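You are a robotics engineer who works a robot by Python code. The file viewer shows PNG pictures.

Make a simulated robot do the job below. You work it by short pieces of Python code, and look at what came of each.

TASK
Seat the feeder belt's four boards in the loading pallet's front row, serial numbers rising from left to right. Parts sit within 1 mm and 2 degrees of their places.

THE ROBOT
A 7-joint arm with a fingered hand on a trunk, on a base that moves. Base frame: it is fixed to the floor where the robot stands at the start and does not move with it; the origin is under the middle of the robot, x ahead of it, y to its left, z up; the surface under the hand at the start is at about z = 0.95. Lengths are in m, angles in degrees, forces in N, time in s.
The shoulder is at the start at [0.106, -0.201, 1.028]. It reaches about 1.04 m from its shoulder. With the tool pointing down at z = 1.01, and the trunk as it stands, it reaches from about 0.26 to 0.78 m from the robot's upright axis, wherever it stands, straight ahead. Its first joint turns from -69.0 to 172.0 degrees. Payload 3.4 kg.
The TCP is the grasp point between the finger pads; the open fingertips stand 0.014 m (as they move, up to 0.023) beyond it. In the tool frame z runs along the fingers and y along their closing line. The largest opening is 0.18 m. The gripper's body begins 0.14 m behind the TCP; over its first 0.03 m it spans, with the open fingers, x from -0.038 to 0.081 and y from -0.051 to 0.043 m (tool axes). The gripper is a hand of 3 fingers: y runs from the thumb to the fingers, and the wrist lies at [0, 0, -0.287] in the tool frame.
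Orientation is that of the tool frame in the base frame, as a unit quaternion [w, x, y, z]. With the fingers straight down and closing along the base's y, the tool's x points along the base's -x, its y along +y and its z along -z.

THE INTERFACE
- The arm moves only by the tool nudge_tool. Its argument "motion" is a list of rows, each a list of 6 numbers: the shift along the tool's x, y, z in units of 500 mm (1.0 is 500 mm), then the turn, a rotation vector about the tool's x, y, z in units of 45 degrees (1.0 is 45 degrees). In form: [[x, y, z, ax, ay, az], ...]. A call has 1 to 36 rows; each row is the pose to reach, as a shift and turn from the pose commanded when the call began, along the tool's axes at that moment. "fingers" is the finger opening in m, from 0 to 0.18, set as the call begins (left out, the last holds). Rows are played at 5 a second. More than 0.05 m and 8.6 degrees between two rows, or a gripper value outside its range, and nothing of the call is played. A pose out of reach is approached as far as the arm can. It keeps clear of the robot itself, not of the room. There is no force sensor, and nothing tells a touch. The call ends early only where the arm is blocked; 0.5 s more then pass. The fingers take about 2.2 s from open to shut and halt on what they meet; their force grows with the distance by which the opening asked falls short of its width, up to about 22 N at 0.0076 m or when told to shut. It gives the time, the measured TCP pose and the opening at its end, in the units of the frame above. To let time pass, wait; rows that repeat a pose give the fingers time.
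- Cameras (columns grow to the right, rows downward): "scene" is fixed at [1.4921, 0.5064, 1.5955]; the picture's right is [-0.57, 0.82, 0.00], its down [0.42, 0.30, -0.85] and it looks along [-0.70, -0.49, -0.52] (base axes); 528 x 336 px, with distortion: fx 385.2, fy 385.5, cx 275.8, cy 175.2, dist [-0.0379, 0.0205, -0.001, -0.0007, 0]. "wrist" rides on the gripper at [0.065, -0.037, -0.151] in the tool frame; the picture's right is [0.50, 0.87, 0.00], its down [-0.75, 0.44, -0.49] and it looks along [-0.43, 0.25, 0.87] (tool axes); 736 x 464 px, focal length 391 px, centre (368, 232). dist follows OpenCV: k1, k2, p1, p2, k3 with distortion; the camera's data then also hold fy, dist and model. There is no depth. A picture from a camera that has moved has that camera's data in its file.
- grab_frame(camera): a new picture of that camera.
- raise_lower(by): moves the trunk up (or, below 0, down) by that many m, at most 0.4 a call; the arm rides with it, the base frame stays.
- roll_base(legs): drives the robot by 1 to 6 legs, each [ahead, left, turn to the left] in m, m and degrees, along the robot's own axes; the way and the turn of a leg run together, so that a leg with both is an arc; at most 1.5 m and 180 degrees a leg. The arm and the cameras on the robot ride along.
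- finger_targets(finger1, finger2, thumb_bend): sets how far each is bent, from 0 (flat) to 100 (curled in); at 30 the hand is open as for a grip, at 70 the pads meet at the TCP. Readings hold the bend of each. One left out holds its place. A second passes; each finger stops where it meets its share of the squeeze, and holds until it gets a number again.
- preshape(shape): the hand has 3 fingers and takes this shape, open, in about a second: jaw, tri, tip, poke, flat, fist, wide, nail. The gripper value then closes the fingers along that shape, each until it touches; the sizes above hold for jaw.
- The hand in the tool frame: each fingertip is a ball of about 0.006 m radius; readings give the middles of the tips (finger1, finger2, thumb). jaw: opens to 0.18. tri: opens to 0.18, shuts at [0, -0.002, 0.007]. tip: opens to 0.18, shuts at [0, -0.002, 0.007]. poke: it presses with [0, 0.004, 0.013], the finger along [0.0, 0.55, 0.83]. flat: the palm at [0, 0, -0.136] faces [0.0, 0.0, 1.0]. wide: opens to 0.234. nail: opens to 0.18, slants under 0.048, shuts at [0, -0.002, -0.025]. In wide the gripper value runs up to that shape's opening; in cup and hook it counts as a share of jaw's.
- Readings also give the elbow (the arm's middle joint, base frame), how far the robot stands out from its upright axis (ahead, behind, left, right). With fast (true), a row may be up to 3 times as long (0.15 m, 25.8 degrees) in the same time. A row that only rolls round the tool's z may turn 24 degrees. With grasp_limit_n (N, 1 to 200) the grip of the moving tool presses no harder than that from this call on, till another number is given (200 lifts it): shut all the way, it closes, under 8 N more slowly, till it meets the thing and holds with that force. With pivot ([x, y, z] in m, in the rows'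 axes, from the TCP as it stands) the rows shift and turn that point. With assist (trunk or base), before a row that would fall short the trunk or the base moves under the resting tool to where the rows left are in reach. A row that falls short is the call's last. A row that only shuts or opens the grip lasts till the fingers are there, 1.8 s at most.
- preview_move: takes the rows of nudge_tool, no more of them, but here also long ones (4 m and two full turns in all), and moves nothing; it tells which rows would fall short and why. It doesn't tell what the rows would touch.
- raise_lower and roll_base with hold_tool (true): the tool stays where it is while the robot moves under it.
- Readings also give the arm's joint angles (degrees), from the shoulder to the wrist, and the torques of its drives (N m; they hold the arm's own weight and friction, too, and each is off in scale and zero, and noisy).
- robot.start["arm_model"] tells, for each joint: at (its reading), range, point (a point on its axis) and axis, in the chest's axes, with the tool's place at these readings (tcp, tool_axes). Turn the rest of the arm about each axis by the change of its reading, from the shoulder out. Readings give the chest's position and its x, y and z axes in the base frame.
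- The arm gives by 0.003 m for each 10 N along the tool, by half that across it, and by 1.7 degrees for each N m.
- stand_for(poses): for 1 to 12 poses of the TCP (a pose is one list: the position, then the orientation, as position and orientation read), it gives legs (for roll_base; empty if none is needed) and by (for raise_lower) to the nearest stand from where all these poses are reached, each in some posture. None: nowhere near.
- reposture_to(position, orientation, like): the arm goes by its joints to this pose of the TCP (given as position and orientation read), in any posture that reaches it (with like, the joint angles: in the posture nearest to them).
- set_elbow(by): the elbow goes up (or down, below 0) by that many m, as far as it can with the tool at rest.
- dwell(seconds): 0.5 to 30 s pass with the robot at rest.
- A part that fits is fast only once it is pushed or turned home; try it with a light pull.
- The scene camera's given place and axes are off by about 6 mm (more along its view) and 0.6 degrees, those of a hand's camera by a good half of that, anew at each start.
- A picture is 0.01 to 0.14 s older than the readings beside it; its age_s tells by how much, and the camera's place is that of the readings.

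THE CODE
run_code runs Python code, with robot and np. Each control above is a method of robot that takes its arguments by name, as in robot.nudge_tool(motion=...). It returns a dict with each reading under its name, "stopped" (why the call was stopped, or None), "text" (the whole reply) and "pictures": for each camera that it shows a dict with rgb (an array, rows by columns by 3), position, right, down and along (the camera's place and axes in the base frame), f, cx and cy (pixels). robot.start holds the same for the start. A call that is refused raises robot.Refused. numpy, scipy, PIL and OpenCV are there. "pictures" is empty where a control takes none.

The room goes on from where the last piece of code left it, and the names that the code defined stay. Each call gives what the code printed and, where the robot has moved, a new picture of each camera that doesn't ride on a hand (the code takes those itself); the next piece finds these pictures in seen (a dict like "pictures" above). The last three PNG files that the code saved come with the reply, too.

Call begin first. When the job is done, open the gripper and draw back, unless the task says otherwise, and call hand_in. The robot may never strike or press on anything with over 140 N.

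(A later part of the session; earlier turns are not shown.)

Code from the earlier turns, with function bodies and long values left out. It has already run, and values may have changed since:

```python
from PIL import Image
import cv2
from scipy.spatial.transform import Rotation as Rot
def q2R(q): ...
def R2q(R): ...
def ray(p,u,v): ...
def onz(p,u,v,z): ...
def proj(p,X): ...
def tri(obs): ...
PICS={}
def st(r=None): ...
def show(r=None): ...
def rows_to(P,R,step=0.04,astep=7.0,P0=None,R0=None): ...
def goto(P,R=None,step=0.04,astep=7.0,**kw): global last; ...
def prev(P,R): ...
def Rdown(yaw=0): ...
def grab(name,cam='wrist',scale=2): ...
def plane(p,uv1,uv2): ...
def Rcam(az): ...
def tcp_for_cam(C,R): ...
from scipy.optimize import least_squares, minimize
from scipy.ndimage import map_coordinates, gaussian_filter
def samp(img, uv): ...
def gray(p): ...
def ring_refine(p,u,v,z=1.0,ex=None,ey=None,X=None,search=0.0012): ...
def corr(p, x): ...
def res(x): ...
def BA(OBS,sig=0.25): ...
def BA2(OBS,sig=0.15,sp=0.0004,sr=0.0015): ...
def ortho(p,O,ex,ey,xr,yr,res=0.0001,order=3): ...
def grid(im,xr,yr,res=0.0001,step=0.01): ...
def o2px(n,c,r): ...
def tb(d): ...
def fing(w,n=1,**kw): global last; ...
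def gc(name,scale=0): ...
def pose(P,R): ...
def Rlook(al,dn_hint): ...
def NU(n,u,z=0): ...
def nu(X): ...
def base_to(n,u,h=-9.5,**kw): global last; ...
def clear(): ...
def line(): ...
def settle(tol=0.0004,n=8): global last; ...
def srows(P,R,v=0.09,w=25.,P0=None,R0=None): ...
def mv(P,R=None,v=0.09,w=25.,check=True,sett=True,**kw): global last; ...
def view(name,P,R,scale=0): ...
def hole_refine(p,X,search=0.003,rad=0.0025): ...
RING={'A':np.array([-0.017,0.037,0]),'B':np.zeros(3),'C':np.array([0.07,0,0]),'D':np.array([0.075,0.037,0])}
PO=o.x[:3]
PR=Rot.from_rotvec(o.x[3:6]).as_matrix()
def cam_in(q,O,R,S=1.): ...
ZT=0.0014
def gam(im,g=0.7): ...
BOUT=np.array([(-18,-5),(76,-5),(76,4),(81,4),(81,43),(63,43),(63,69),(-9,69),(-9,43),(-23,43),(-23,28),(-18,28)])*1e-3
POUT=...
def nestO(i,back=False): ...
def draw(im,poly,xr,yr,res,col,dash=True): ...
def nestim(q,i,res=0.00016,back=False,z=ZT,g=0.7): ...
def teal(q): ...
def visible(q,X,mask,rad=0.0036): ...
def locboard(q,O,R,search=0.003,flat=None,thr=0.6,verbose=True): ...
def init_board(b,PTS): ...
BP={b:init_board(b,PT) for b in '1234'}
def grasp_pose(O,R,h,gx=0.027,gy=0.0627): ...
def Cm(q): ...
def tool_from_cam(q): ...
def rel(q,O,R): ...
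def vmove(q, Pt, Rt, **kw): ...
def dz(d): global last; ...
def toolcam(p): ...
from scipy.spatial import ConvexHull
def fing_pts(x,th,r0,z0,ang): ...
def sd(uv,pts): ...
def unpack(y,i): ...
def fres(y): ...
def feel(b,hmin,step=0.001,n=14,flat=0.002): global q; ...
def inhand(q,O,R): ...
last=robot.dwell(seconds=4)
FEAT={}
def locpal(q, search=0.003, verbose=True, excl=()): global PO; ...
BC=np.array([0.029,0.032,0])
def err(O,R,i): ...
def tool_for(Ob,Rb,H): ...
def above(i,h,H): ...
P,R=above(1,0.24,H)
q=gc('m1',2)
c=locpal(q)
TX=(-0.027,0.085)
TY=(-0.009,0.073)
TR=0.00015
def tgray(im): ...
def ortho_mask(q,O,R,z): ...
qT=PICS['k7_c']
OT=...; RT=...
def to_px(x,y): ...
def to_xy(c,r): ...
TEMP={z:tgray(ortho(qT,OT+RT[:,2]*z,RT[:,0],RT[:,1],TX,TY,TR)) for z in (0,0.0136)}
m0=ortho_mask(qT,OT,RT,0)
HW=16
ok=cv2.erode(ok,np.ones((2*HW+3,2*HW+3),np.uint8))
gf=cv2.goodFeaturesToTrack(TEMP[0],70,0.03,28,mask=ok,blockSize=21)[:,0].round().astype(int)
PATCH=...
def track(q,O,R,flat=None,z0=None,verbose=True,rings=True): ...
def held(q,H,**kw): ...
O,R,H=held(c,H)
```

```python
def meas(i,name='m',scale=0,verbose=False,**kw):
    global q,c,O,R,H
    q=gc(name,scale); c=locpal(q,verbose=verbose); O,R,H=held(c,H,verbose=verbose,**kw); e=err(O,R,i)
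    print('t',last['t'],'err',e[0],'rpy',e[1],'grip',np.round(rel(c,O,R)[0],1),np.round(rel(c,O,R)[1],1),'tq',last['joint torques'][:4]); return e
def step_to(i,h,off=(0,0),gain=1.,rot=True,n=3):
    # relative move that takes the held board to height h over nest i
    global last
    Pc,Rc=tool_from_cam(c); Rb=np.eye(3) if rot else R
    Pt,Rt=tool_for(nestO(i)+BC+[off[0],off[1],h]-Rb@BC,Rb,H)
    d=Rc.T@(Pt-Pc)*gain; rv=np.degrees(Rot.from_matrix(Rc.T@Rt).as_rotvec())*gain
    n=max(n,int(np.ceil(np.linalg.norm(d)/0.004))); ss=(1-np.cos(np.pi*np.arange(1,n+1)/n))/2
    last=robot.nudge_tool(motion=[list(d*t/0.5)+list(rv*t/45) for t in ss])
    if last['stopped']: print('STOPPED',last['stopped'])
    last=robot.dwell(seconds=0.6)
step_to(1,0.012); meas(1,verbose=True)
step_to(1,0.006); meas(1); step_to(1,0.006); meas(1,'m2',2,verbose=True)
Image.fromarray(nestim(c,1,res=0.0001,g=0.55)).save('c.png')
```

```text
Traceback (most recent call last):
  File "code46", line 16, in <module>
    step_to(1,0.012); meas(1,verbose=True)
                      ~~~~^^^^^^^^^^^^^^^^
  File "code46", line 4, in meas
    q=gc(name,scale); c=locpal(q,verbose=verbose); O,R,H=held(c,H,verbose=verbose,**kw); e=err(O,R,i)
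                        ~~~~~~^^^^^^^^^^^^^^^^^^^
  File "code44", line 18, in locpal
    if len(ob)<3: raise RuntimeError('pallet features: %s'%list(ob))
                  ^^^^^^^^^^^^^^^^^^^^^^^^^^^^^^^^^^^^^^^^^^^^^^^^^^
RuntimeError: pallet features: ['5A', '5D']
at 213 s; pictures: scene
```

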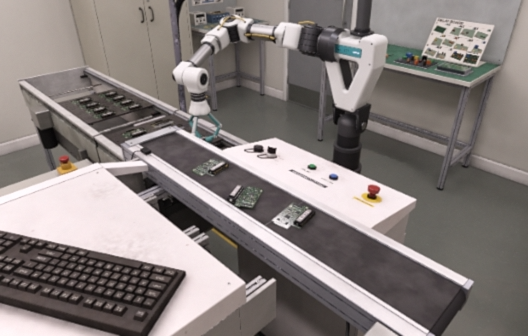

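```python
c0=cam_in(q,PO,PR); im=cv2.resize(gam(q['rgb'],0.6),None,fx=2,fy=2,interpolation=cv2.INTER_CUBIC)
for k,X in FEAT.items():
    if (X-c0['position'])@c0['along']>0.03:
        uv=proj(c0,X)[0]*2; cv2.circle(im,tuple(uv.astype(int)),3,(255,0,0),-1)
for i in (1,2):
    uv=proj(c0,np.c_[POUT,np.full(8,ZT)]+nestO(i))*2; cv2.polylines(im,[uv.astype(np.int32)],True,(255,0,0),1)
Image.fromarray(im).save('c.png')
for k in ('5A','5B','5C','5D','6A'): print(k,visible(c0,FEAT[k],teal(q)),ring_refine(c0,0,0,X=FEAT[k],search=0.003))
```

```text
5A True (array([233.2227, 331.9277]), np.float64(0.8055439303233434))
5B True (array([152.6808, 321.8402]), np.float64(0.4284220537742349))
5C False (array([132.1238, 404.3988]), np.float64(0.13351229266549636))
5D True (array([185.6141, 422.377 ]), np.float64(0.7934327888225741))
6A True (array([ 49.7228, 259.5119]), np.float64(0.15203636994836756))
at 213 s; pictures: c.png
```

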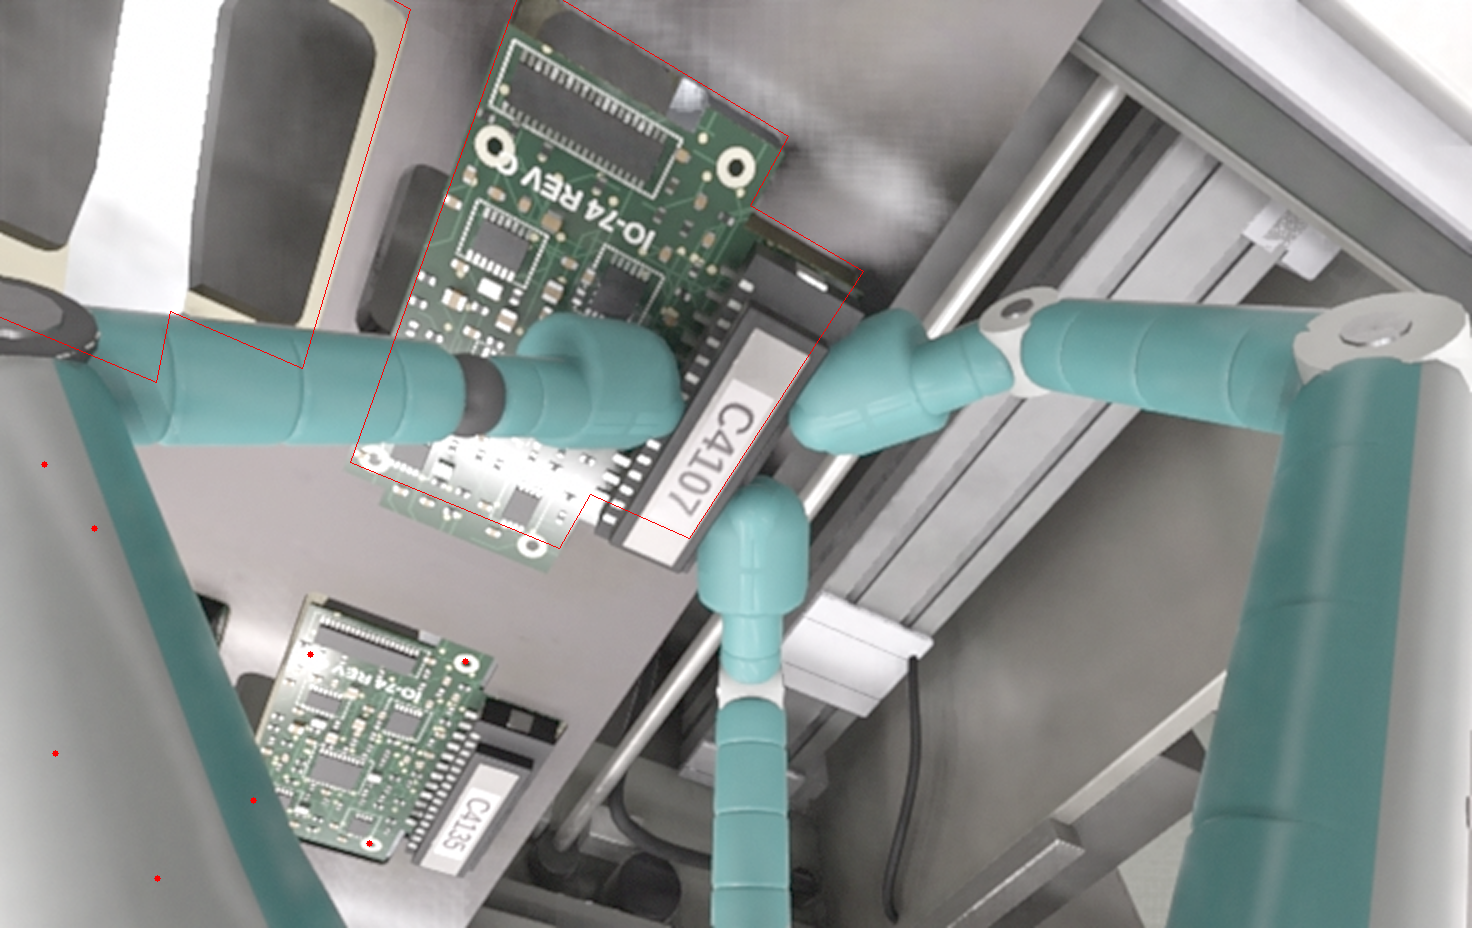

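```python
def segs_of(poly,closed=True,trim=0.004,L=0.007):
    out=[]; n=len(poly)
    for a,b in list(zip(poly,np.roll(poly,-1,0)))[:n if closed else n-1]:
        d=b-a; l=np.linalg.norm(d); d=d/l; k=int((l-2*trim)//L)
        if k<1 and l>0.011: k=1
        for j in range(k):
            m=a+d*(trim+(l-2*trim)*(j+0.5)/k); out.append((m,d,np.array([d[1],-d[0]])))  # outward normal (pallet side)
    return out
SEG=[]
for m,d,nrm in segs_of(POUT):
    if m[1]<-0.006 and 0.007<m[0]<0.055: continue
    SEG.append((m,d,nrm,0.003))
NOTCH=np.array([(0.0115,-0.004),(0.0115,-0.015),(0.0504,-0.015),(0.0504,-0.004)])
for x in (0.021,0.028,0.035,0.042): SEG.append((np.array([x,-0.015]),np.array([1.,0]),np.array([0,-1.]),0.008))
EMPTY={1,2,3,4}
def hand_mask(q):
    m=teal(q).astype(np.uint8)
    for v in range(150,464):
        xs=np.nonzero(m[v,:200])[0]
        if len(xs) and v>200: m[v,:xs.min()]=1
        xs=np.nonzero(m[v,560:])[0]
        if len(xs) and v>200: m[v,560+xs.max():]=1
    return cv2.dilate(m,np.ones((5,5),np.uint8))>0
def board_mask(c,O,R):
    m=np.zeros((464,736),np.uint8)
    for z in (0,-0.0016): cv2.fillPoly(m,[proj(c,O+np.c_[BOUT,np.full(12,z)]@R.T).astype(np.int32)],1)
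    box=np.array([(x,y,z) for x in (-0.008,0.060) for y in (0.046,0.069) for z in (0,0.0137)]); uv=proj(c,O+box@R.T); cv2.fillPoly(m,[uv[ConvexHull(uv).vertices].astype(np.int32)],1)
    return cv2.dilate(m,np.ones((3,3),np.uint8))>0
def edge_obs(c,mask,win):
    img=[np.sqrt(c['rgb'][...,k].astype(float)) for k in range(3)]; out=[]
    ts=np.arange(-0.002,0.00301,0.0001); ss=np.linspace(-0.003,0.003,13)
    for i in range(1,5):
      for back in (False,True):
        for m,d,nrm,dep in SEG:
            if (back or i not in EMPTY) and dep<0.005: continue
            M=nestO(i,back)+[m[0],m[1],ZT]; D=np.r_[d,0]; N=np.r_[nrm,0]
            if (M-c['position'])@c['along']<0.05: continue
            v=c['position']-M; wall=-(v@N)/v[2]*dep  # visible width of the wall
            if 0.0001<wall<0.0009: continue
            uv=proj(c,(M+ts[:,None,None]*N+ss[None,:,None]*D).reshape(-1,3))
            if uv.min()<1 or uv[:,0].max()>734 or uv[:,1].max()>462: continue
            ui=uv.reshape(len(ts),-1,2)[10:].reshape(-1,2).astype(int)
            if mask[ui[:,1],ui[:,0]].any(): continue
            pr=np.stack([samp(g,uv).reshape(len(ts),-1).mean(1) for g in img],1); gr=gaussian_filter(pr,(2,0),order=(1,0))
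            g=np.maximum(gr.mean(1),0)*1.73 if wall>0.0009 else np.linalg.norm(gr,axis=1)
            w=np.nonzero(np.abs(ts)<=win)[0]; j=w[g[w].argmax()]
            if g[j]<0.15 or j in (w[0],w[-1]): continue
            t=ts[j]+0.0001*0.5*(g[j-1]-g[j+1])/(g[j-1]-2*g[j]+g[j+1])
            out.append((M,N,proj(c,M+N*t)[0],t,wall))
    return out
def locpal(q,search=0.003,verbose=True,excl=(),H=None,ret=False):
    c0=cam_in(q,PO,PR); c=c0; x=np.zeros(6); mask=hand_mask(q)
    if H is not None:
        P,Rt=tool_from_cam(c0); mask=mask|board_mask(c0,P+Rt@H[0],Rt@H[1])
    ob={}
    for it in range(3):
        if it<2:
          ob={}
          for k,X in FEAT.items():
            if k in excl or not visible(c,X,mask,0.0045 if k[0]=='H' else 0.003): continue
            sr=search if it==0 else 0.0008
            uv,sc=hole_refine(c,X,search=sr) if k[0]=='H' else ring_refine(c,0,0,X=X,search=sr)
            if sc>(0.85 if k[0]=='H' else 0.6): ob[k]=uv
        XX=np.array([FEAT[k] for k in ob]).reshape(-1,3); UV=np.array(list(ob.values())).reshape(-1,2)
        E=edge_obs(c,mask,0.0015 if it<=1 else 0.0008) if (it>0 or len(ob)==0) else []
        def res(x):
            cc=corr(c0,x); r=[((proj(cc,XX)-UV)/0.08).ravel()] if len(ob) else []
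            if E: r.append([(onz(cc,*uv,ZT)-M)@N/0.00025 for M,N,uv,_,_ in E])
            return np.concatenate(r+[x[:3]/0.002,x[3:]/0.002])
        o=least_squares(res,x,x_scale=1e-3,loss='soft_l1',f_scale=1.5); x=o.x; c=corr(c0,x)
    e=np.linalg.norm(o.fun[:2*len(ob)].reshape(-1,2),axis=1)*0.08; ee=o.fun[2*len(ob):-6]*0.25
    cov=np.linalg.inv(o.jac.T@o.jac)
    if verbose: print('  pallet',{k:float(round(v,2)) for k,v in zip(ob,e)},'edges',len(E),'med mm %.2f'%(np.median(np.abs(ee)) if len(E) else -1),'dx',np.round(x[:3]*1e3,1),np.round(np.degrees(x[3:]),2))
    if ret: return c,E,ee
    return c
for n in ('p2b','p3','p4','p6','p7'):
    cc,E,ee=locpal(PICS[n+'_c'],ret=True)
    for lab,N0 in (('+x',[1,0,0]),('-x',[-1,0,0]),('+y',[0,1,0]),('-y',[0,-1,0])):
        s1=[e for e,E_ in zip(ee,E) if E_[1]@N0>0.9 and E_[4]>0.0009]; s2=[e for e,E_ in zip(ee,E) if E_[1]@N0>0.9 and E_[4]<0.0009]
        print('   ',lab,'wall seen',len(s1),np.round(np.median(s1),2) if s1 else '','hidden',len(s2),np.round(np.median(s2),2) if s2 else '',end=' |')
    print()
for n in ('m1','m'):
    c=locpal(PICS[n+'_c'],H=H); O,R,H=held(c,H); print(err(O,R,1))
```

```text
pallet {'5A': 0.08, '5D': 0.07, '6A': 0.09, '6B': 0.04, '6C': 0.11, '6D': 0.09, '7A': 0.09, '7D': 0.05, 'H1': 0.21, 'H3': 0.08} edges 93 med mm 0.11 dx [ 0.3  0.1 -1.4] [ 0.12 -0.02  0.24]
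    +x wall seen 21 -0.17 hidden 0  |    -x wall seen 0  hidden 17 0.07 |    +y wall seen 9 0.24 hidden 22 0.06 |    -y wall seen 18 -0.03 hidden 6 0.16 |
  pallet {'5A': 0.1, '5C': 0.25, '6A': 0.09, '6B': 0.12, '6C': 0.21, '6D': 0.01, '7A': 0.07, '7D': 0.24, 'H1': 0.59, 'H3': 0.08, 'H4': 0.16} edges 104 med mm 0.13 dx [ 0.2 -0.1 -1.1] [-0.04  0.03  0.03]
    +x wall seen 28 -0.07 hidden 0  |    -x wall seen 0  hidden 16 0.13 |    +y wall seen 22 0.03 hidden 10 0.05 |    -y wall seen 1 -0.06 hidden 27 0.19 |
  pallet {'5B': 0.03, '5C': 0.26, '6A': 0.08, '6B': 0.04, '6C': 0.2, '6D': 0.01, '7A': 0.04, '7B': 0.03, '7D': 0.04, '8A': 0.07, '8B': 0.05, '8D': 0.03, 'H3': 0.02, 'H4': 0.13, 'H5': 0.13} edges 89 med mm 0.13 dx [-0.7 -0.6 -0.7] [-0.01 -0.06  0.05]
    +x wall seen 24 0.06 hidden 0  |    -x wall seen 0  hidden 16 0.08 |    +y wall seen 4 -0.24 hidden 11 0.13 |    -y wall seen 11 0.15 hidden 23 0.09 |
  pallet {'5A': 0.11, '5B': 0.06, '5C': 0.13, '5D': 0.08, '6A': 0.09, '6B': 0.13, '6C': 0.12, '6D': 0.32, '7A': 0.04} edges 88 med mm 0.12 dx [ 0.7  0.1 -1.1] [-0.08 -0.06  0.09]
    +x wall seen 0  hidden 20 0.04 |    -x wall seen 17 0.06 hidden 0  |    +y wall seen 22 -0.1 hidden 0  |    -y wall seen 0  hidden 29 0.01 |
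  pallet {'5A': 0.09, '7A': 0.05, '8A': 0.07, 'H1': 0.13, 'H2': 1.03, 'H3': 0.12} edges 104 med mm 0.12 dx [ 0.7  0.4 -0.2] [-0.01  0.03  0.14]
    +x wall seen 0  hidden 23 0.09 |    -x wall seen 30 0.08 hidden 0  |    +y wall seen 10 -0.12 hidden 18 0.06 |    -y wall seen 12 0.08 hidden 11 0.1 |
  pallet {'5A': 0.03, '5B': 0.1, '5C': 0.2, '5D': 0.09, '6A': 0.07} edges 30 med mm 0.16 dx [-0.1  0.7 -0.8] [ 0.01 -0.07  0.04]
  patches 47 top 3 med px 0.09
(array([ 1.4 ,  0.67, 37.25]), array([-1.42, -0.07,  0.21]))
  pallet {'5A': 0.02, '5D': 0.02} edges 17 med mm 0.12 dx [ 0.1 -1.1 -0.4] [-0.08 -0.08  0.02]
  patches 48 top 3 med px 0.08
(array([-0.75, -0.16, 13.16]), array([-0.19, -0.28, -0.32]))
at 213 s; pictures: none, as the robot has not moved
```

```python
FEAT.pop('H2',None); FEAT.pop('H1',None)
def meas(i,name='m',scale=0,verbose=False,**kw):
    global q,c,O,R,H
    q=gc(name,scale); c=locpal(q,verbose=verbose,H=H); O,R,H=held(c,H,verbose=verbose,**kw); e=err(O,R,i)
    print('t',last['t'],'err',e[0],'rpy',e[1],'grip',np.round(rel(c,O,R)[0],1),np.round(rel(c,O,R)[1],1),'tq',last['joint torques'][:4]); return e
meas(1)
step_to(1,0.006); meas(1); step_to(1,0.005); meas(1,'m2',0,verbose=True)
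Image.fromarray(nestim(c,1,res=0.0001,g=0.55)).save('c.png')
```

```text
t 212.9 err [-0.75 -0.16 13.16] rpy [-0.19 -0.29 -0.32] grip [26.7 64.4 -8.3] [ 1.8 -0.8 -0.3] tq [14.57, -5.62, 9.51, 0.07]
t 214.6 err [ 0.03 -0.31  5.16] rpy [0.38 0.1  0.2 ] grip [26.7 64.4 -8.3] [ 1.9 -0.8 -0.3] tq [14.5, -4.69, 9.57, 0.01]
  pallet {'5A': 0.09, '5B': 0.19, '5D': 0.06} edges 17 med mm 0.18 dx [-1.   0.  -1.2] [-0.19 -0.04  0.1 ]
  patches 49 top 3 med px 0.08
t 216.3 err [0.43 0.09 4.36] rpy [-0.19  0.21  0.19] grip [26.7 64.4 -8.3] [ 1.9 -0.8 -0.3] tq [14.45, -4.97, 9.18, 0.16]
at 216 s; pictures: scene, c.png
```

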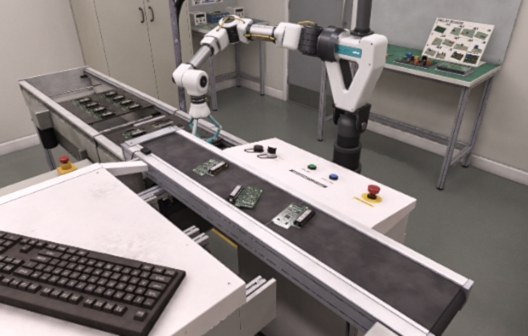

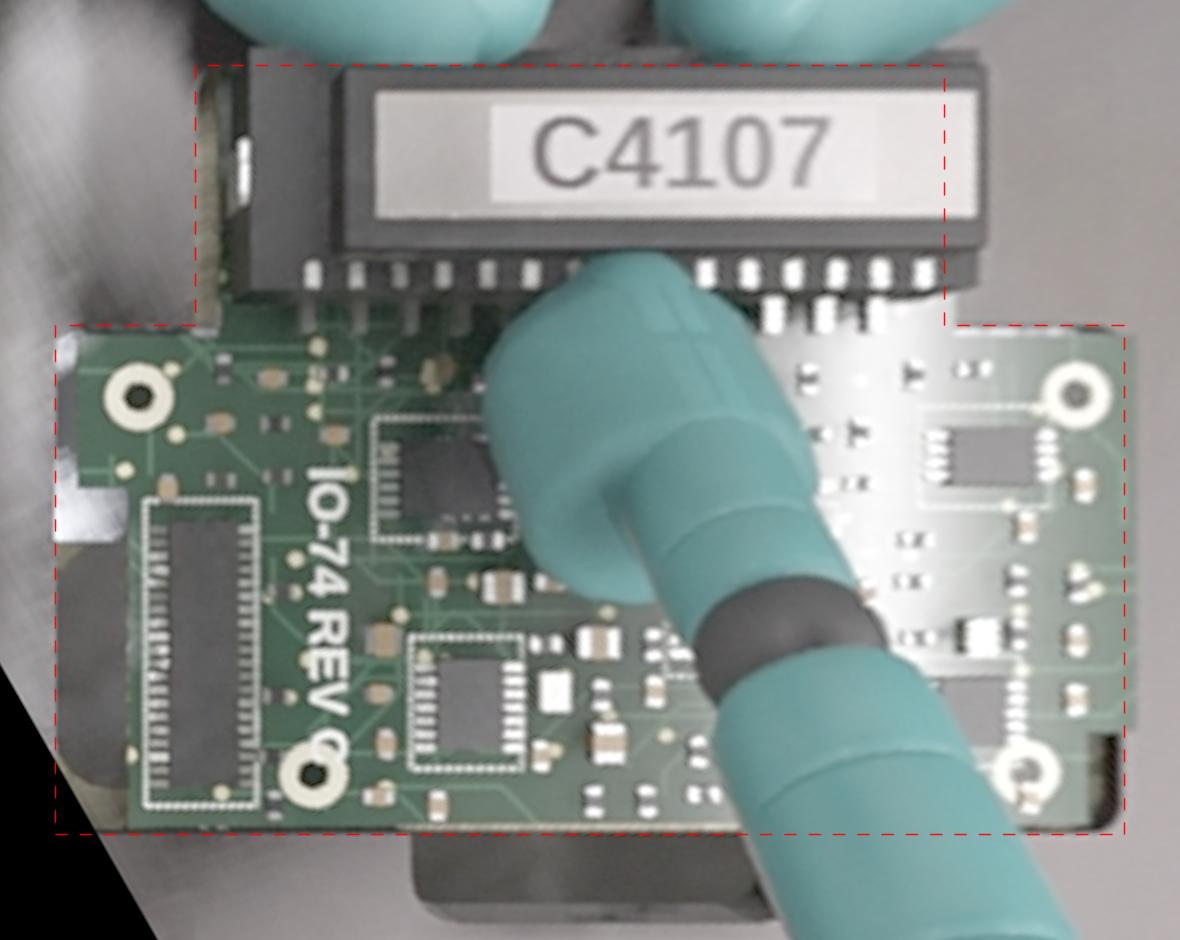

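```python
step_to(1,0.0022,rot=False); e=meas(1)
if max(abs(e[0][:2]))<1.0:
    step_to(1,0.0007,rot=False); e=meas(1,'m3',0,verbose=True)
Image.fromarray(nestim(c,1,res=0.0001,g=0.55)).save('c.png')
```

```text
t 217.8 err [0.6  0.01 2.14] rpy [-0.17  0.18  0.2 ] grip [26.7 64.4 -8.3] [ 1.8 -0.8 -0.3] tq [14.53, -4.85, 9.37, -0.07]
  pallet {'5A': 0.04, '5B': 0.1, '5D': 0.04} edges 13 med mm 0.21 dx [-0.2 -0.5 -0.5] [-0.11  0.16  0.01]
  patches 49 top 3 med px 0.08
t 219.2 err [-0.86 -0.41  1.76] rpy [-0.21  0.22  0.18] grip [26.7 64.4 -8.3] [ 1.9 -0.8 -0.3] tq [14.08, -5.53, 9.48, 0.15]
at 219 s; pictures: scene, c.png
```

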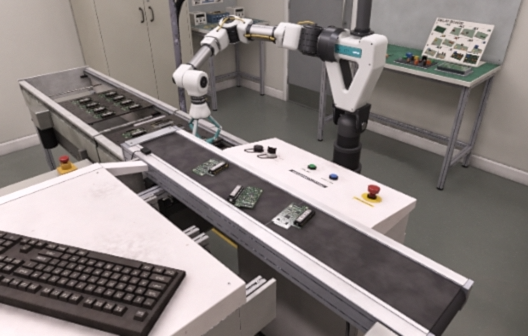

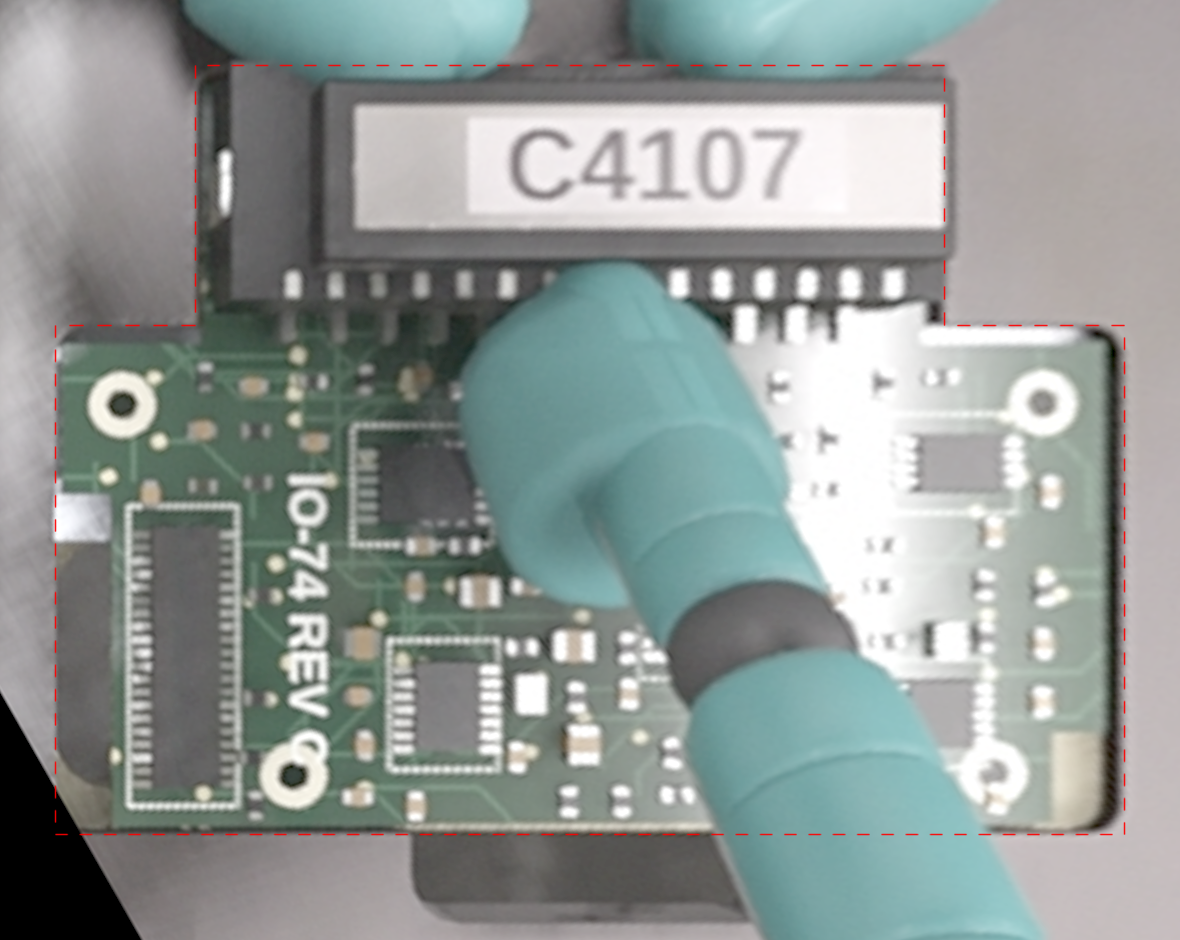

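```python
def nud(dx,dy,dz_,yaw=0):
    # shift in mm along the pallet's axes
    global last
    Pc,Rc=tool_from_cam(c); d=Rc.T@np.array([dx,dy,dz_])*1e-3; rv=Rc.T@np.array([0,0,yaw])
    last=robot.nudge_tool(motion=[list(d*t/0.5)+list(rv*t/45) for t in (0.5,1)]); last=robot.dwell(seconds=0.5)
for k in range(3):
    nud(-0.5*e[0][0],-0.5*e[0][1],-0.6 if e[0][2]>0.5 else 0); e=meas(1)
```

```text
t 220.3 err [-1.05 -0.05  1.01] rpy [-0.25  0.24  0.19] grip [26.7 64.3 -8.3] [ 1.8 -0.8 -0.3] tq [14.43, -5.03, 9.21, 0.01]
t 221.4 err [0.11 0.15 0.28] rpy [-0.25  0.18  0.2 ] grip [26.7 64.4 -8.3] [ 1.9 -0.8 -0.3] tq [14.33, -4.95, 9.54, 0.25]
t 222.5 err [ 0.41 -0.09  0.  ] rpy [-0.26 -0.05  0.22] grip [26.7 64.3 -8.3] [ 1.8 -0.6 -0.4] tq [14.64, -4.58, 9.2, -0.1]
at 223 s; pictures: scene
```

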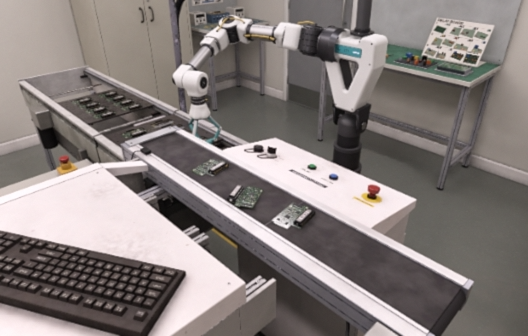

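```python
def meas_free(i,name='r',scale=0,verbose=True,**kw):
    global q,c,O,R
    q=gc(name,scale); c0=cam_in(q,PO,PR)
    c=locpal(q,verbose=verbose,H=inhand(c0,nestO(i),np.eye(3))); O,R=track(c,nestO(i),np.eye(3),verbose=verbose,**kw); e=err(O,R,i)
    print('t',last['t'],'err',e[0],'rpy',e[1],'hand',np.round(rel(c,O,R)[0],1),np.round(rel(c,O,R)[1],1),'tq',last['joint torques'][:4]); return e
fing(0.038,1); last=robot.dwell(seconds=1); print(last['opening'],last['fingertips'])
e=meas_free(1)
Image.fromarray(nestim(c,1,res=0.0001,g=0.55)).save('c.png')
```

```text
0.0409 [[0.0222, 0.0126, -0.0244], [-0.0222, 0.0125, -0.0231], [-0.0006, -0.0282, -0.0239]]
  pallet {'5A': 0.02, '5B': 0.12, '5D': 0.05} edges 15 med mm 0.21 dx [-1.5 -0.3 -0.2] [-0.06  0.12  0.09]
  patches 52 top 4 med px 0.09
t 224.7 err [ 0.46 -0.2  -0.03] rpy [ 0.08 -0.03  0.29] hand [26.7 64.2 -8. ] [ 1.5 -0.6 -0.4] tq [13.73, -5.43, 8.89, 0.23]
at 225 s; pictures: scene, c.png
```

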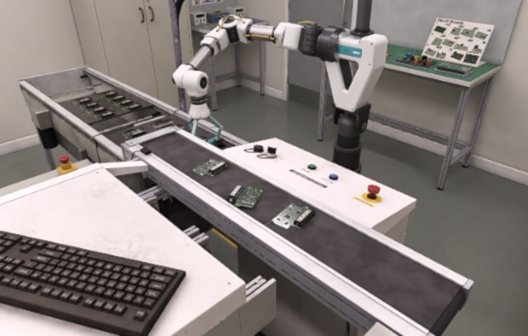

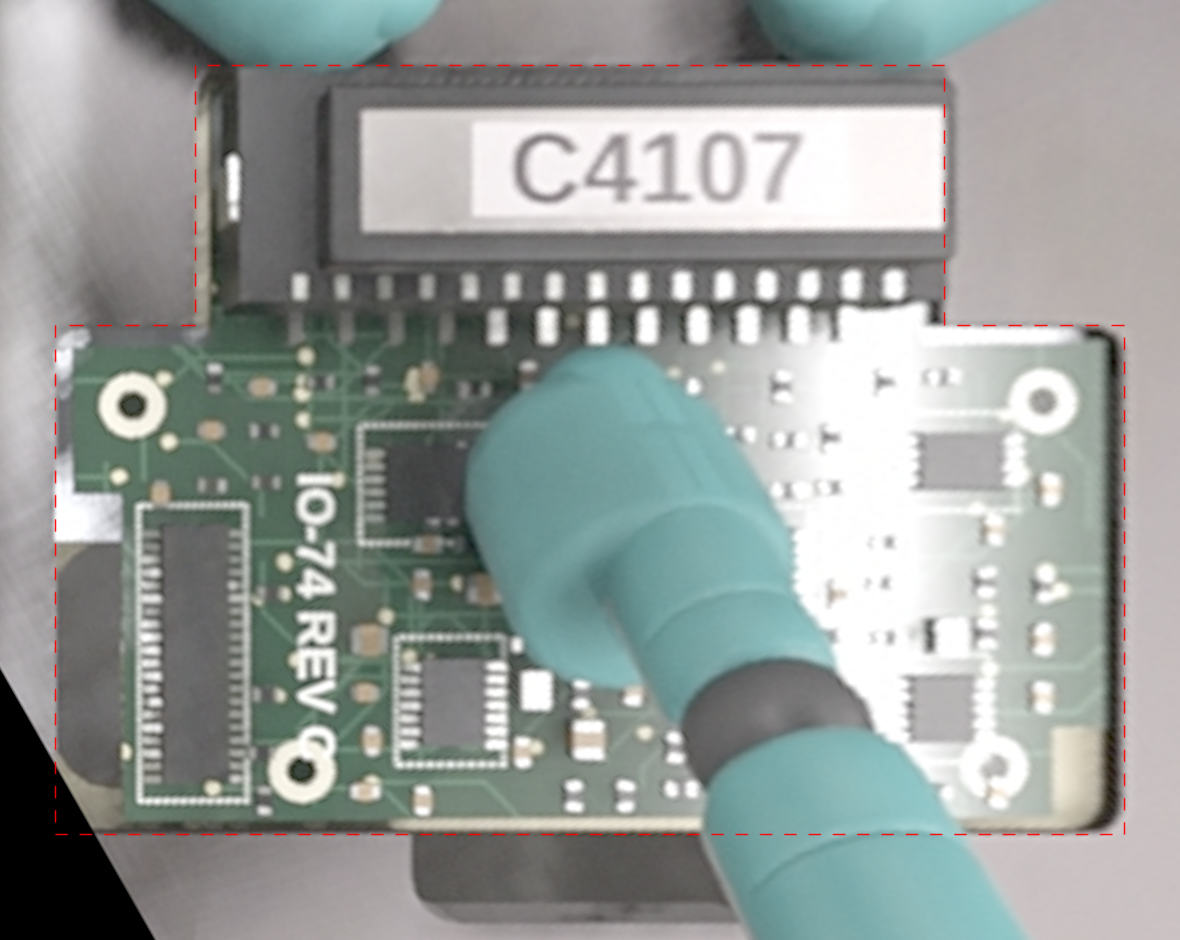

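```python
def liftoff():
    global last
    last=robot.nudge_tool(motion=[[0,0,-d/0.5,0,0,0] for d in (0.002,0.005,0.010,0.017,0.026,0.036,0.046,0.054,0.059,0.06)]); settle()
liftoff(); EMPTY.discard(1)
def check(i,name='v',yaw=-40,dn=0.0,du=0.0,z=0.905):
    global last
    X=nu(PO+PR@(nestO(i)+BC)); mv(NU(X[0]+dn,X[1]+du,z),Rdown(yaw)); clear()
    e=meas_free(i,name); Or,Rr=locboard(c,O,R,flat=0.002,verbose=False,search=0.001); print('  by rings',err(Or,Rr,i))
    Image.fromarray(nestim(c,i,res=0.0001,g=0.6)).save('c.png'); return e
meas_free(1)
last=robot.preshape(shape='jaw')
check(1,'v1',du=-0.02);
```

```text
pallet {'5A': 0.03, '5B': 0.13, '5C': 0.17, '5D': 0.05} edges 30 med mm 0.15 dx [-1.2 -0.1 -0.8] [ 0.11 -0.12 -0.03]
  patches 35 top 3 med px 0.08
t 227.8 err [ 0.4  -0.13 -0.02] rpy [-0.02  0.3   0.27] hand [26.2 62.4 51.1] [ 1.4 -0.8 -0.4] tq [13.46, -6.75, 9.53, -0.07]
  pole dist forearm 0.278 tcp 0.381 tcp nu [ 0.5579 -0.5677  0.9047] elbow nu [ 0.221  -0.6625  1.2673]
  pallet {'5A': 0.04, '5B': 0.06, '5D': 0.04, '6A': 0.06, '6B': 0.14, '6D': 0.09, '7A': 0.07, '7D': 0.19, 'H3': 0.09, 'H4': 0.11} edges 55 med mm 0.09 dx [-0.3  0.3 -0.4] [-0.03  0.07 -0.01]
  patches 57 top 4 med px 0.10
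t 232.2 err [ 0.34 -0.19  0.07] rpy [0.22 0.17 0.33] hand [27.1 11.9 62.1] [ -0.1  -0.1 -31.1] tq [13.59, -6.77, 9.93, -0.08]
  by rings (array([ 0.49, -0.21, -0.19]), array([0.08, 0.03, 0.27]))
at 232 s; pictures: scene, c.png
```

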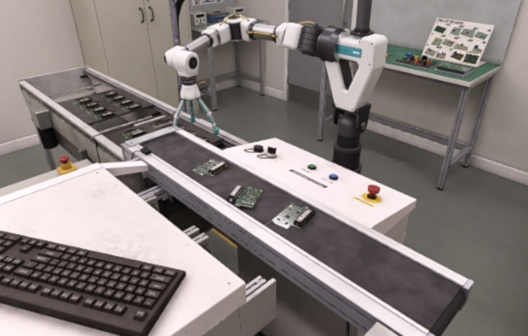

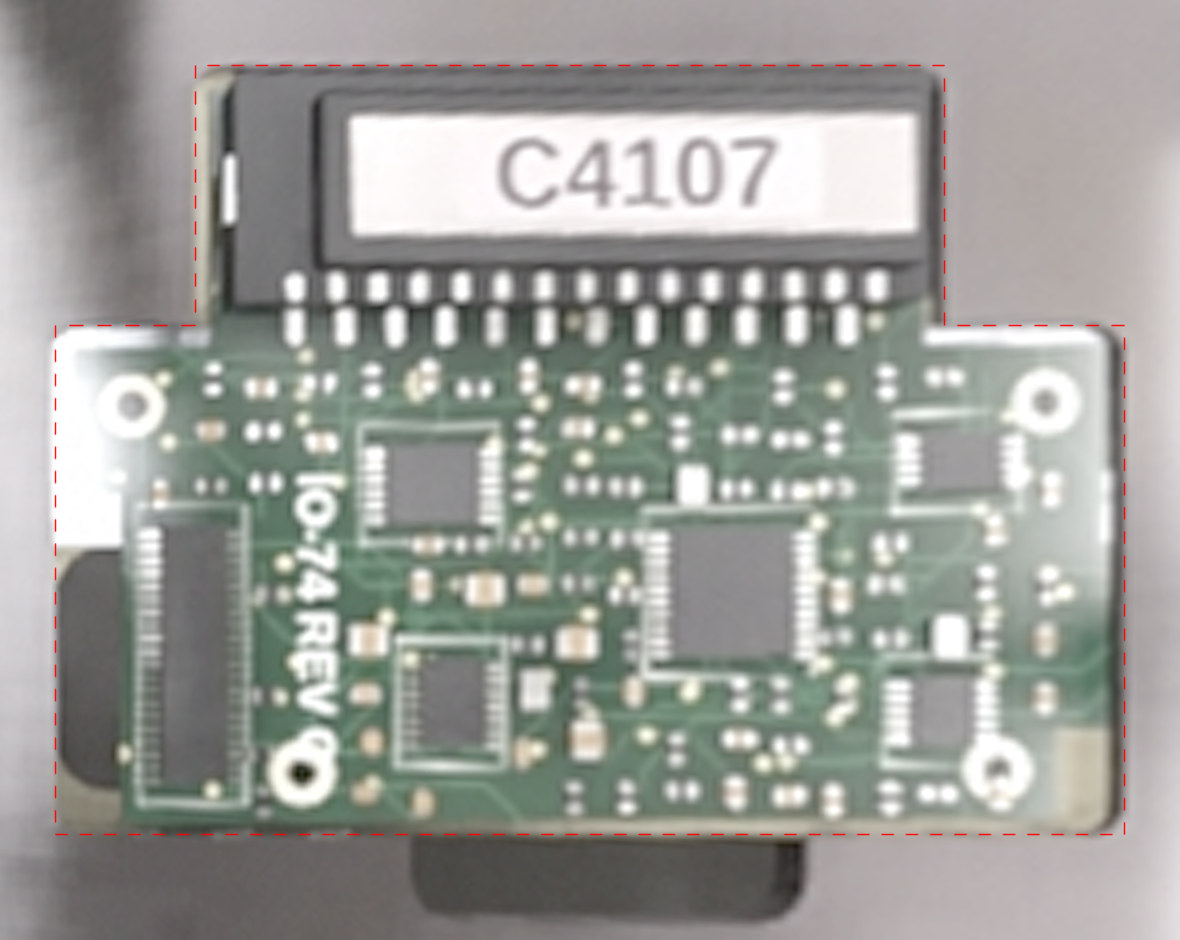

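```python
def bmeas(b,name='k',scale=0,flat=0.002,search=0.004):
    global q
    q=gc(name,scale); O_,R_=locboard(q,*BP[b],flat=flat,search=search,verbose=False); BP[b]=track(q,O_,R_,flat=flat,rings=False,verbose=False)
    t,a=rel(q,*BP[b]); print('t',last['t'],'board',b,BP[b][0],np.round(Rot.from_matrix(BP[b][1]).as_euler('xyz',degrees=True),2),'hand',np.round(t,2),np.round(a,2),'tq',last['joint torques'][:4]); return t,a
mv(NU(0.57,-0.53,1.10),Rdown(-10)); 
last=robot.preshape(shape='nail'); fing(0.047,3)
mv(*grasp_pose(*BP['2'],0.08)); mv(*grasp_pose(*BP['2'],0.025)); show()
bmeas('2','k',2)
```

```text
t 247.8 pos [0.7758, -0.2014, 1.0274] q [0.002, 0.003, 1.0, 0.001] open 0.0463 stop None 
  J [101.9, 5.7, -105.3, 40.6, -72.9, 88.3, 114.1] elbow [0.4582, -0.3732, 1.318] base [0.0889, -0.0963, -9.6] trunk [-0.362, 0.18]
t 247.8 board 2 [ 0.7499 -0.2634  1.0033] [ 0.07  0.03 -0.46] hand [25.25 63.24 24.72] [-0.07 -0.21  0.09] tq [29.27, 0.04, 6.57, -2.22]
at 248 s; pictures: scene, k.png
```

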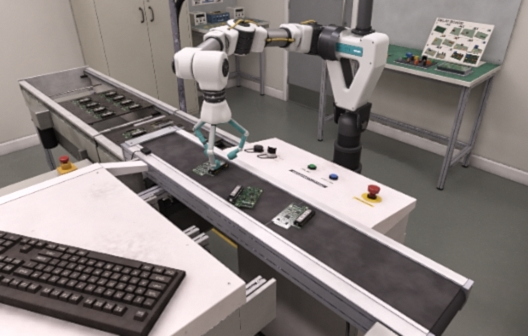

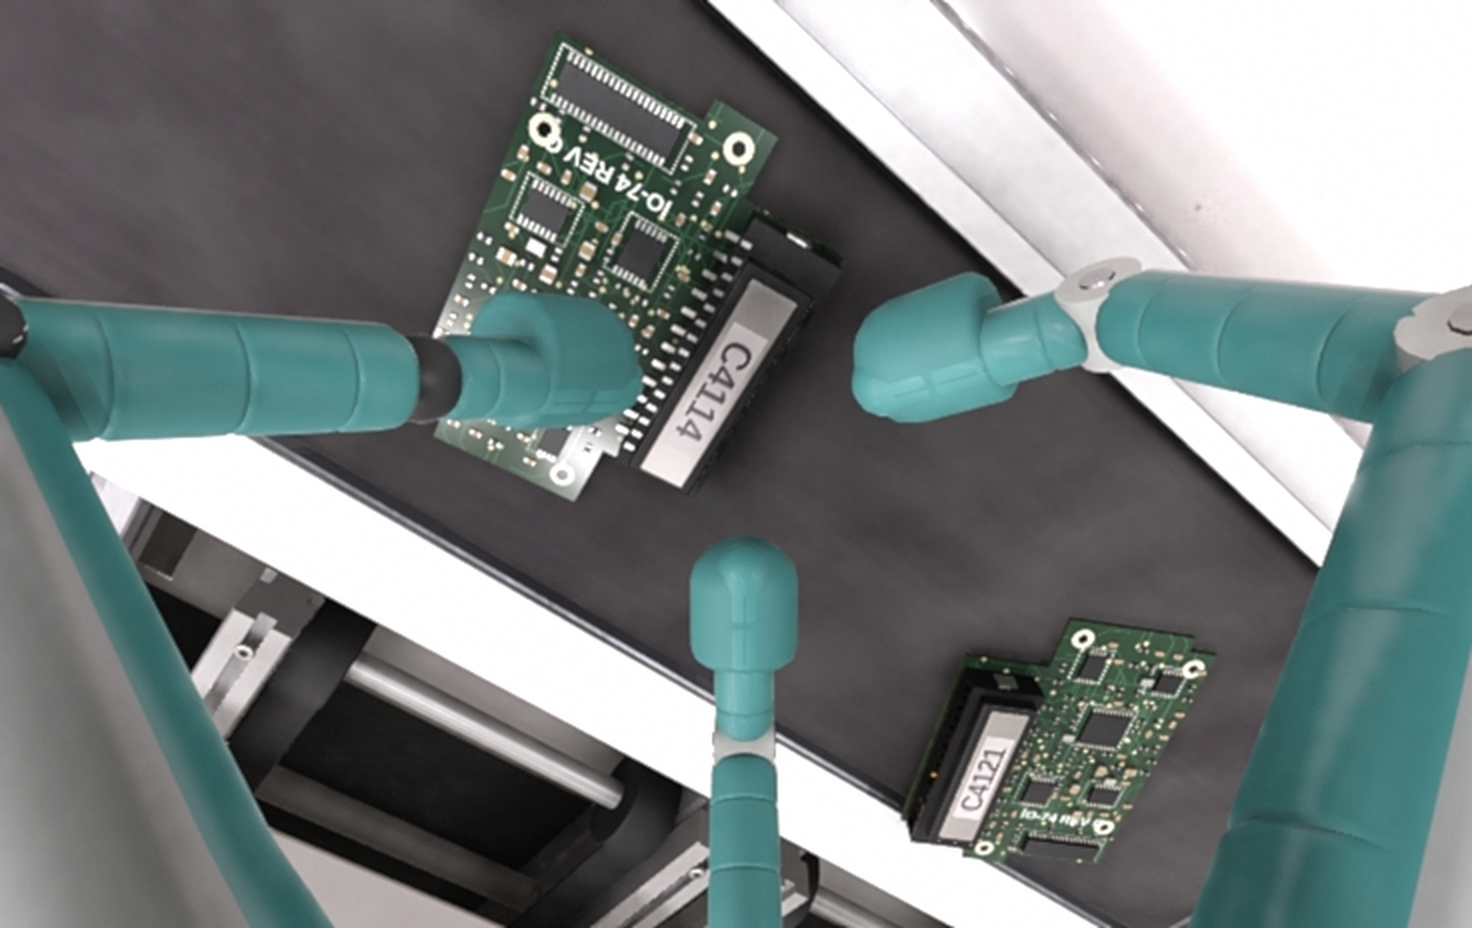

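```python
def gstep(b,h,gx=0.0265,gy=0.0635,gain=1.,rot=True):
    global last
    Pc,Rc=tool_from_cam(q); Pt,Rt=grasp_pose(*BP[b],h,gx,gy)
    d=Rc.T@(Pt-Pc); d[:2]*=gain; rv=np.degrees(Rot.from_matrix(Rc.T@Rt).as_rotvec())*(gain if rot else 0)
    n=max(3,int(np.ceil(np.linalg.norm(d)/0.004))); ss=(1-np.cos(np.pi*np.arange(1,n+1)/n))/2
    last=robot.nudge_tool(motion=[list(d*t/0.5)+list(rv*t/45) for t in ss]); last=robot.dwell(seconds=0.6)
def descend(b,flat=0.002,**kw):
    gstep(b,0.004,**kw); bmeas(b,flat=flat); gstep(b,-0.005,**kw); t,a=bmeas(b,flat=flat)
    for k in range(4):
        gstep(b,-0.0083,gain=0.5,rot=False,**kw); t,a=bmeas(b,flat=flat)
        if t[2]<-7.8: break
def close_lift(b):
    global last,H,q
    fing(0.0,1,grasp_limit_n=7); last=robot.dwell(seconds=1.5); print(last['opening'],last['fingertips'])
    bmeas(b,flat=0.03); H=inhand(q,*BP[b])
    mv(st()[0]+[0,0,0.015],v=0.02); last=robot.dwell(seconds=1.5)
    q=gc('k',2); O_,R_,H=held(q,H); print(last['opening'],O_,rel(q,O_,R_))
descend('2'); close_lift('2')
```

```text
t 250.0 board 2 [ 0.751  -0.2633  1.0028] [ 0.01  0.03 -0.49] hand [26.46 62.45  4.53] [-0.28  0.17  0.08] tq [29.71, 0.75, 6.59, -1.85]
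t 251.6 board 2 [ 0.7497 -0.2645  1.0043] [ 0.04  0.05 -0.4 ] hand [27.02 63.1  -4.36] [ 0.02 -0.16  0.07] tq [29.33, 0.73, 6.76, -2.02]
t 252.9 board 2 [ 0.7491 -0.2633  1.0046] [ 0.11  0.09 -0.5 ] hand [26.48 63.33 -8.77] [ 0.03 -0.17  0.07] tq [28.82, 0.82, 6.41, -1.76]
0.0243 [[0.0099, 0.0089, -0.0268], [-0.0105, 0.0088, -0.0262], [0.0, -0.0207, -0.0255]]
t 255.8 board 2 [ 0.7509 -0.2649  1.0038] [-0.23 -0.16 -0.66] hand [26.07 64.29 -9.3 ] [0.39 0.02 0.32] tq [29.58, 0.86, 6.79, -1.96]
  patches 55 top 3 med px 0.03
0.0243 [ 0.75   -0.2626  1.0181] (array([26.0328, 64.303 , -9.2464]), array([0.4364, 0.0712, 0.3448]))
at 259 s; pictures: scene, k.png
```

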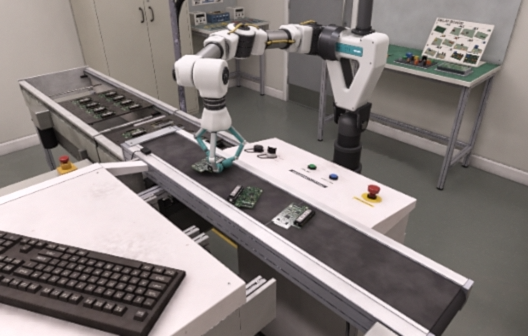

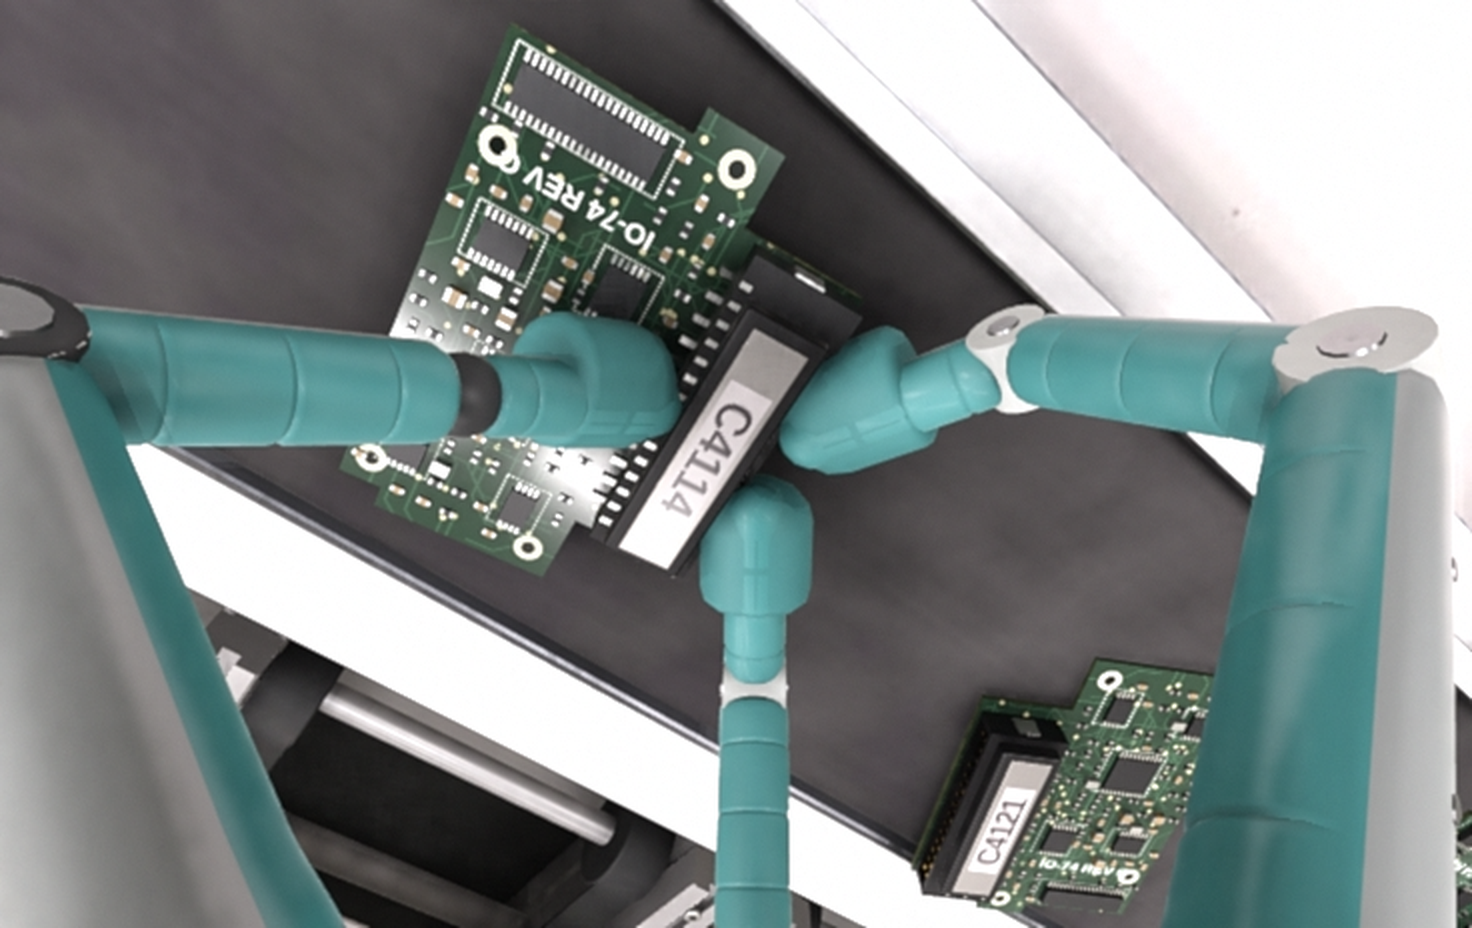

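```python
def addfeat(i,dx,dy,yaw):
    Rz=Rot.from_euler('z',yaw,degrees=True).as_matrix()
    for k,X in RING.items(): FEAT['%d%s'%(i,k)]=nestO(i)+BC+np.array([dx,dy,0])*1e-3+Rz@(X-BC)
addfeat(1,0.42,-0.19,0.28)
def carry(i):
    mv(st()[0]+[0,0,0.06],v=0.06)
    P,R_=above(i,0.24,H); mv(P,R_,v=0.07); clear()
    mv(*above(i,0.035,H),v=0.06); clear()
carry(2); meas(2,'m1',0,verbose=True)
step_to(2,0.012); meas(2); step_to(2,0.005); e=meas(2,'m2',2,verbose=True)
```

```text
pole dist forearm 0.268 tcp 0.346 tcp nu [ 0.5531 -0.6051  1.0723] elbow nu [ 0.2082 -0.6617  1.287 ]
  pole dist forearm 0.265 tcp 0.344 tcp nu [ 0.5555 -0.6083  0.8711] elbow nu [ 0.214  -0.6646  1.2542]
  pallet {'5B': 0.16, '5C': 0.32, '5D': 0.03, '6A': 0.05, '6B': 0.07, '6C': 0.29, '6D': 0.03, '7A': 0.02, 'H3': 0.03, 'H4': 0.21} edges 26 med mm 0.09 dx [-0.3 -1.1 -1.6] [-0.02 -0.14 -0.01]
  patches 41 top 3 med px 0.09
t 273.4 err [-1.74 -2.29 37.77] rpy [-0.93 -0.38 -0.76] grip [25.7 65.1 -8.5] [1.4 0.1 0.9] tq [13.58, -2.26, 9.63, 0.12]
t 275.8 err [-0.34  1.18 11.05] rpy [-0.18  0.06  0.14] grip [25.8 65.1 -8.5] [1.4 0.5 0.5] tq [13.69, -1.28, 9.64, 0.0]
  pallet {'5B': 0.01, '6A': 0.09, '6D': 0.03, 'H3': 0.01, '1D': 0.03} edges 17 med mm 0.08 dx [-1.1 -0.4 -1.2] [-0.01 -0.02 -0.07]
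  patches 44 top 3 med px 0.10
t 277.3 err [-0.35 -0.66  5.84] rpy [-0.12  0.05  0.17] grip [25.8 65.1 -8.5] [1.4 0.5 0.5] tq [13.95, -1.15, 9.48, 0.19]
at 277 s; pictures: scene, m2.png
```

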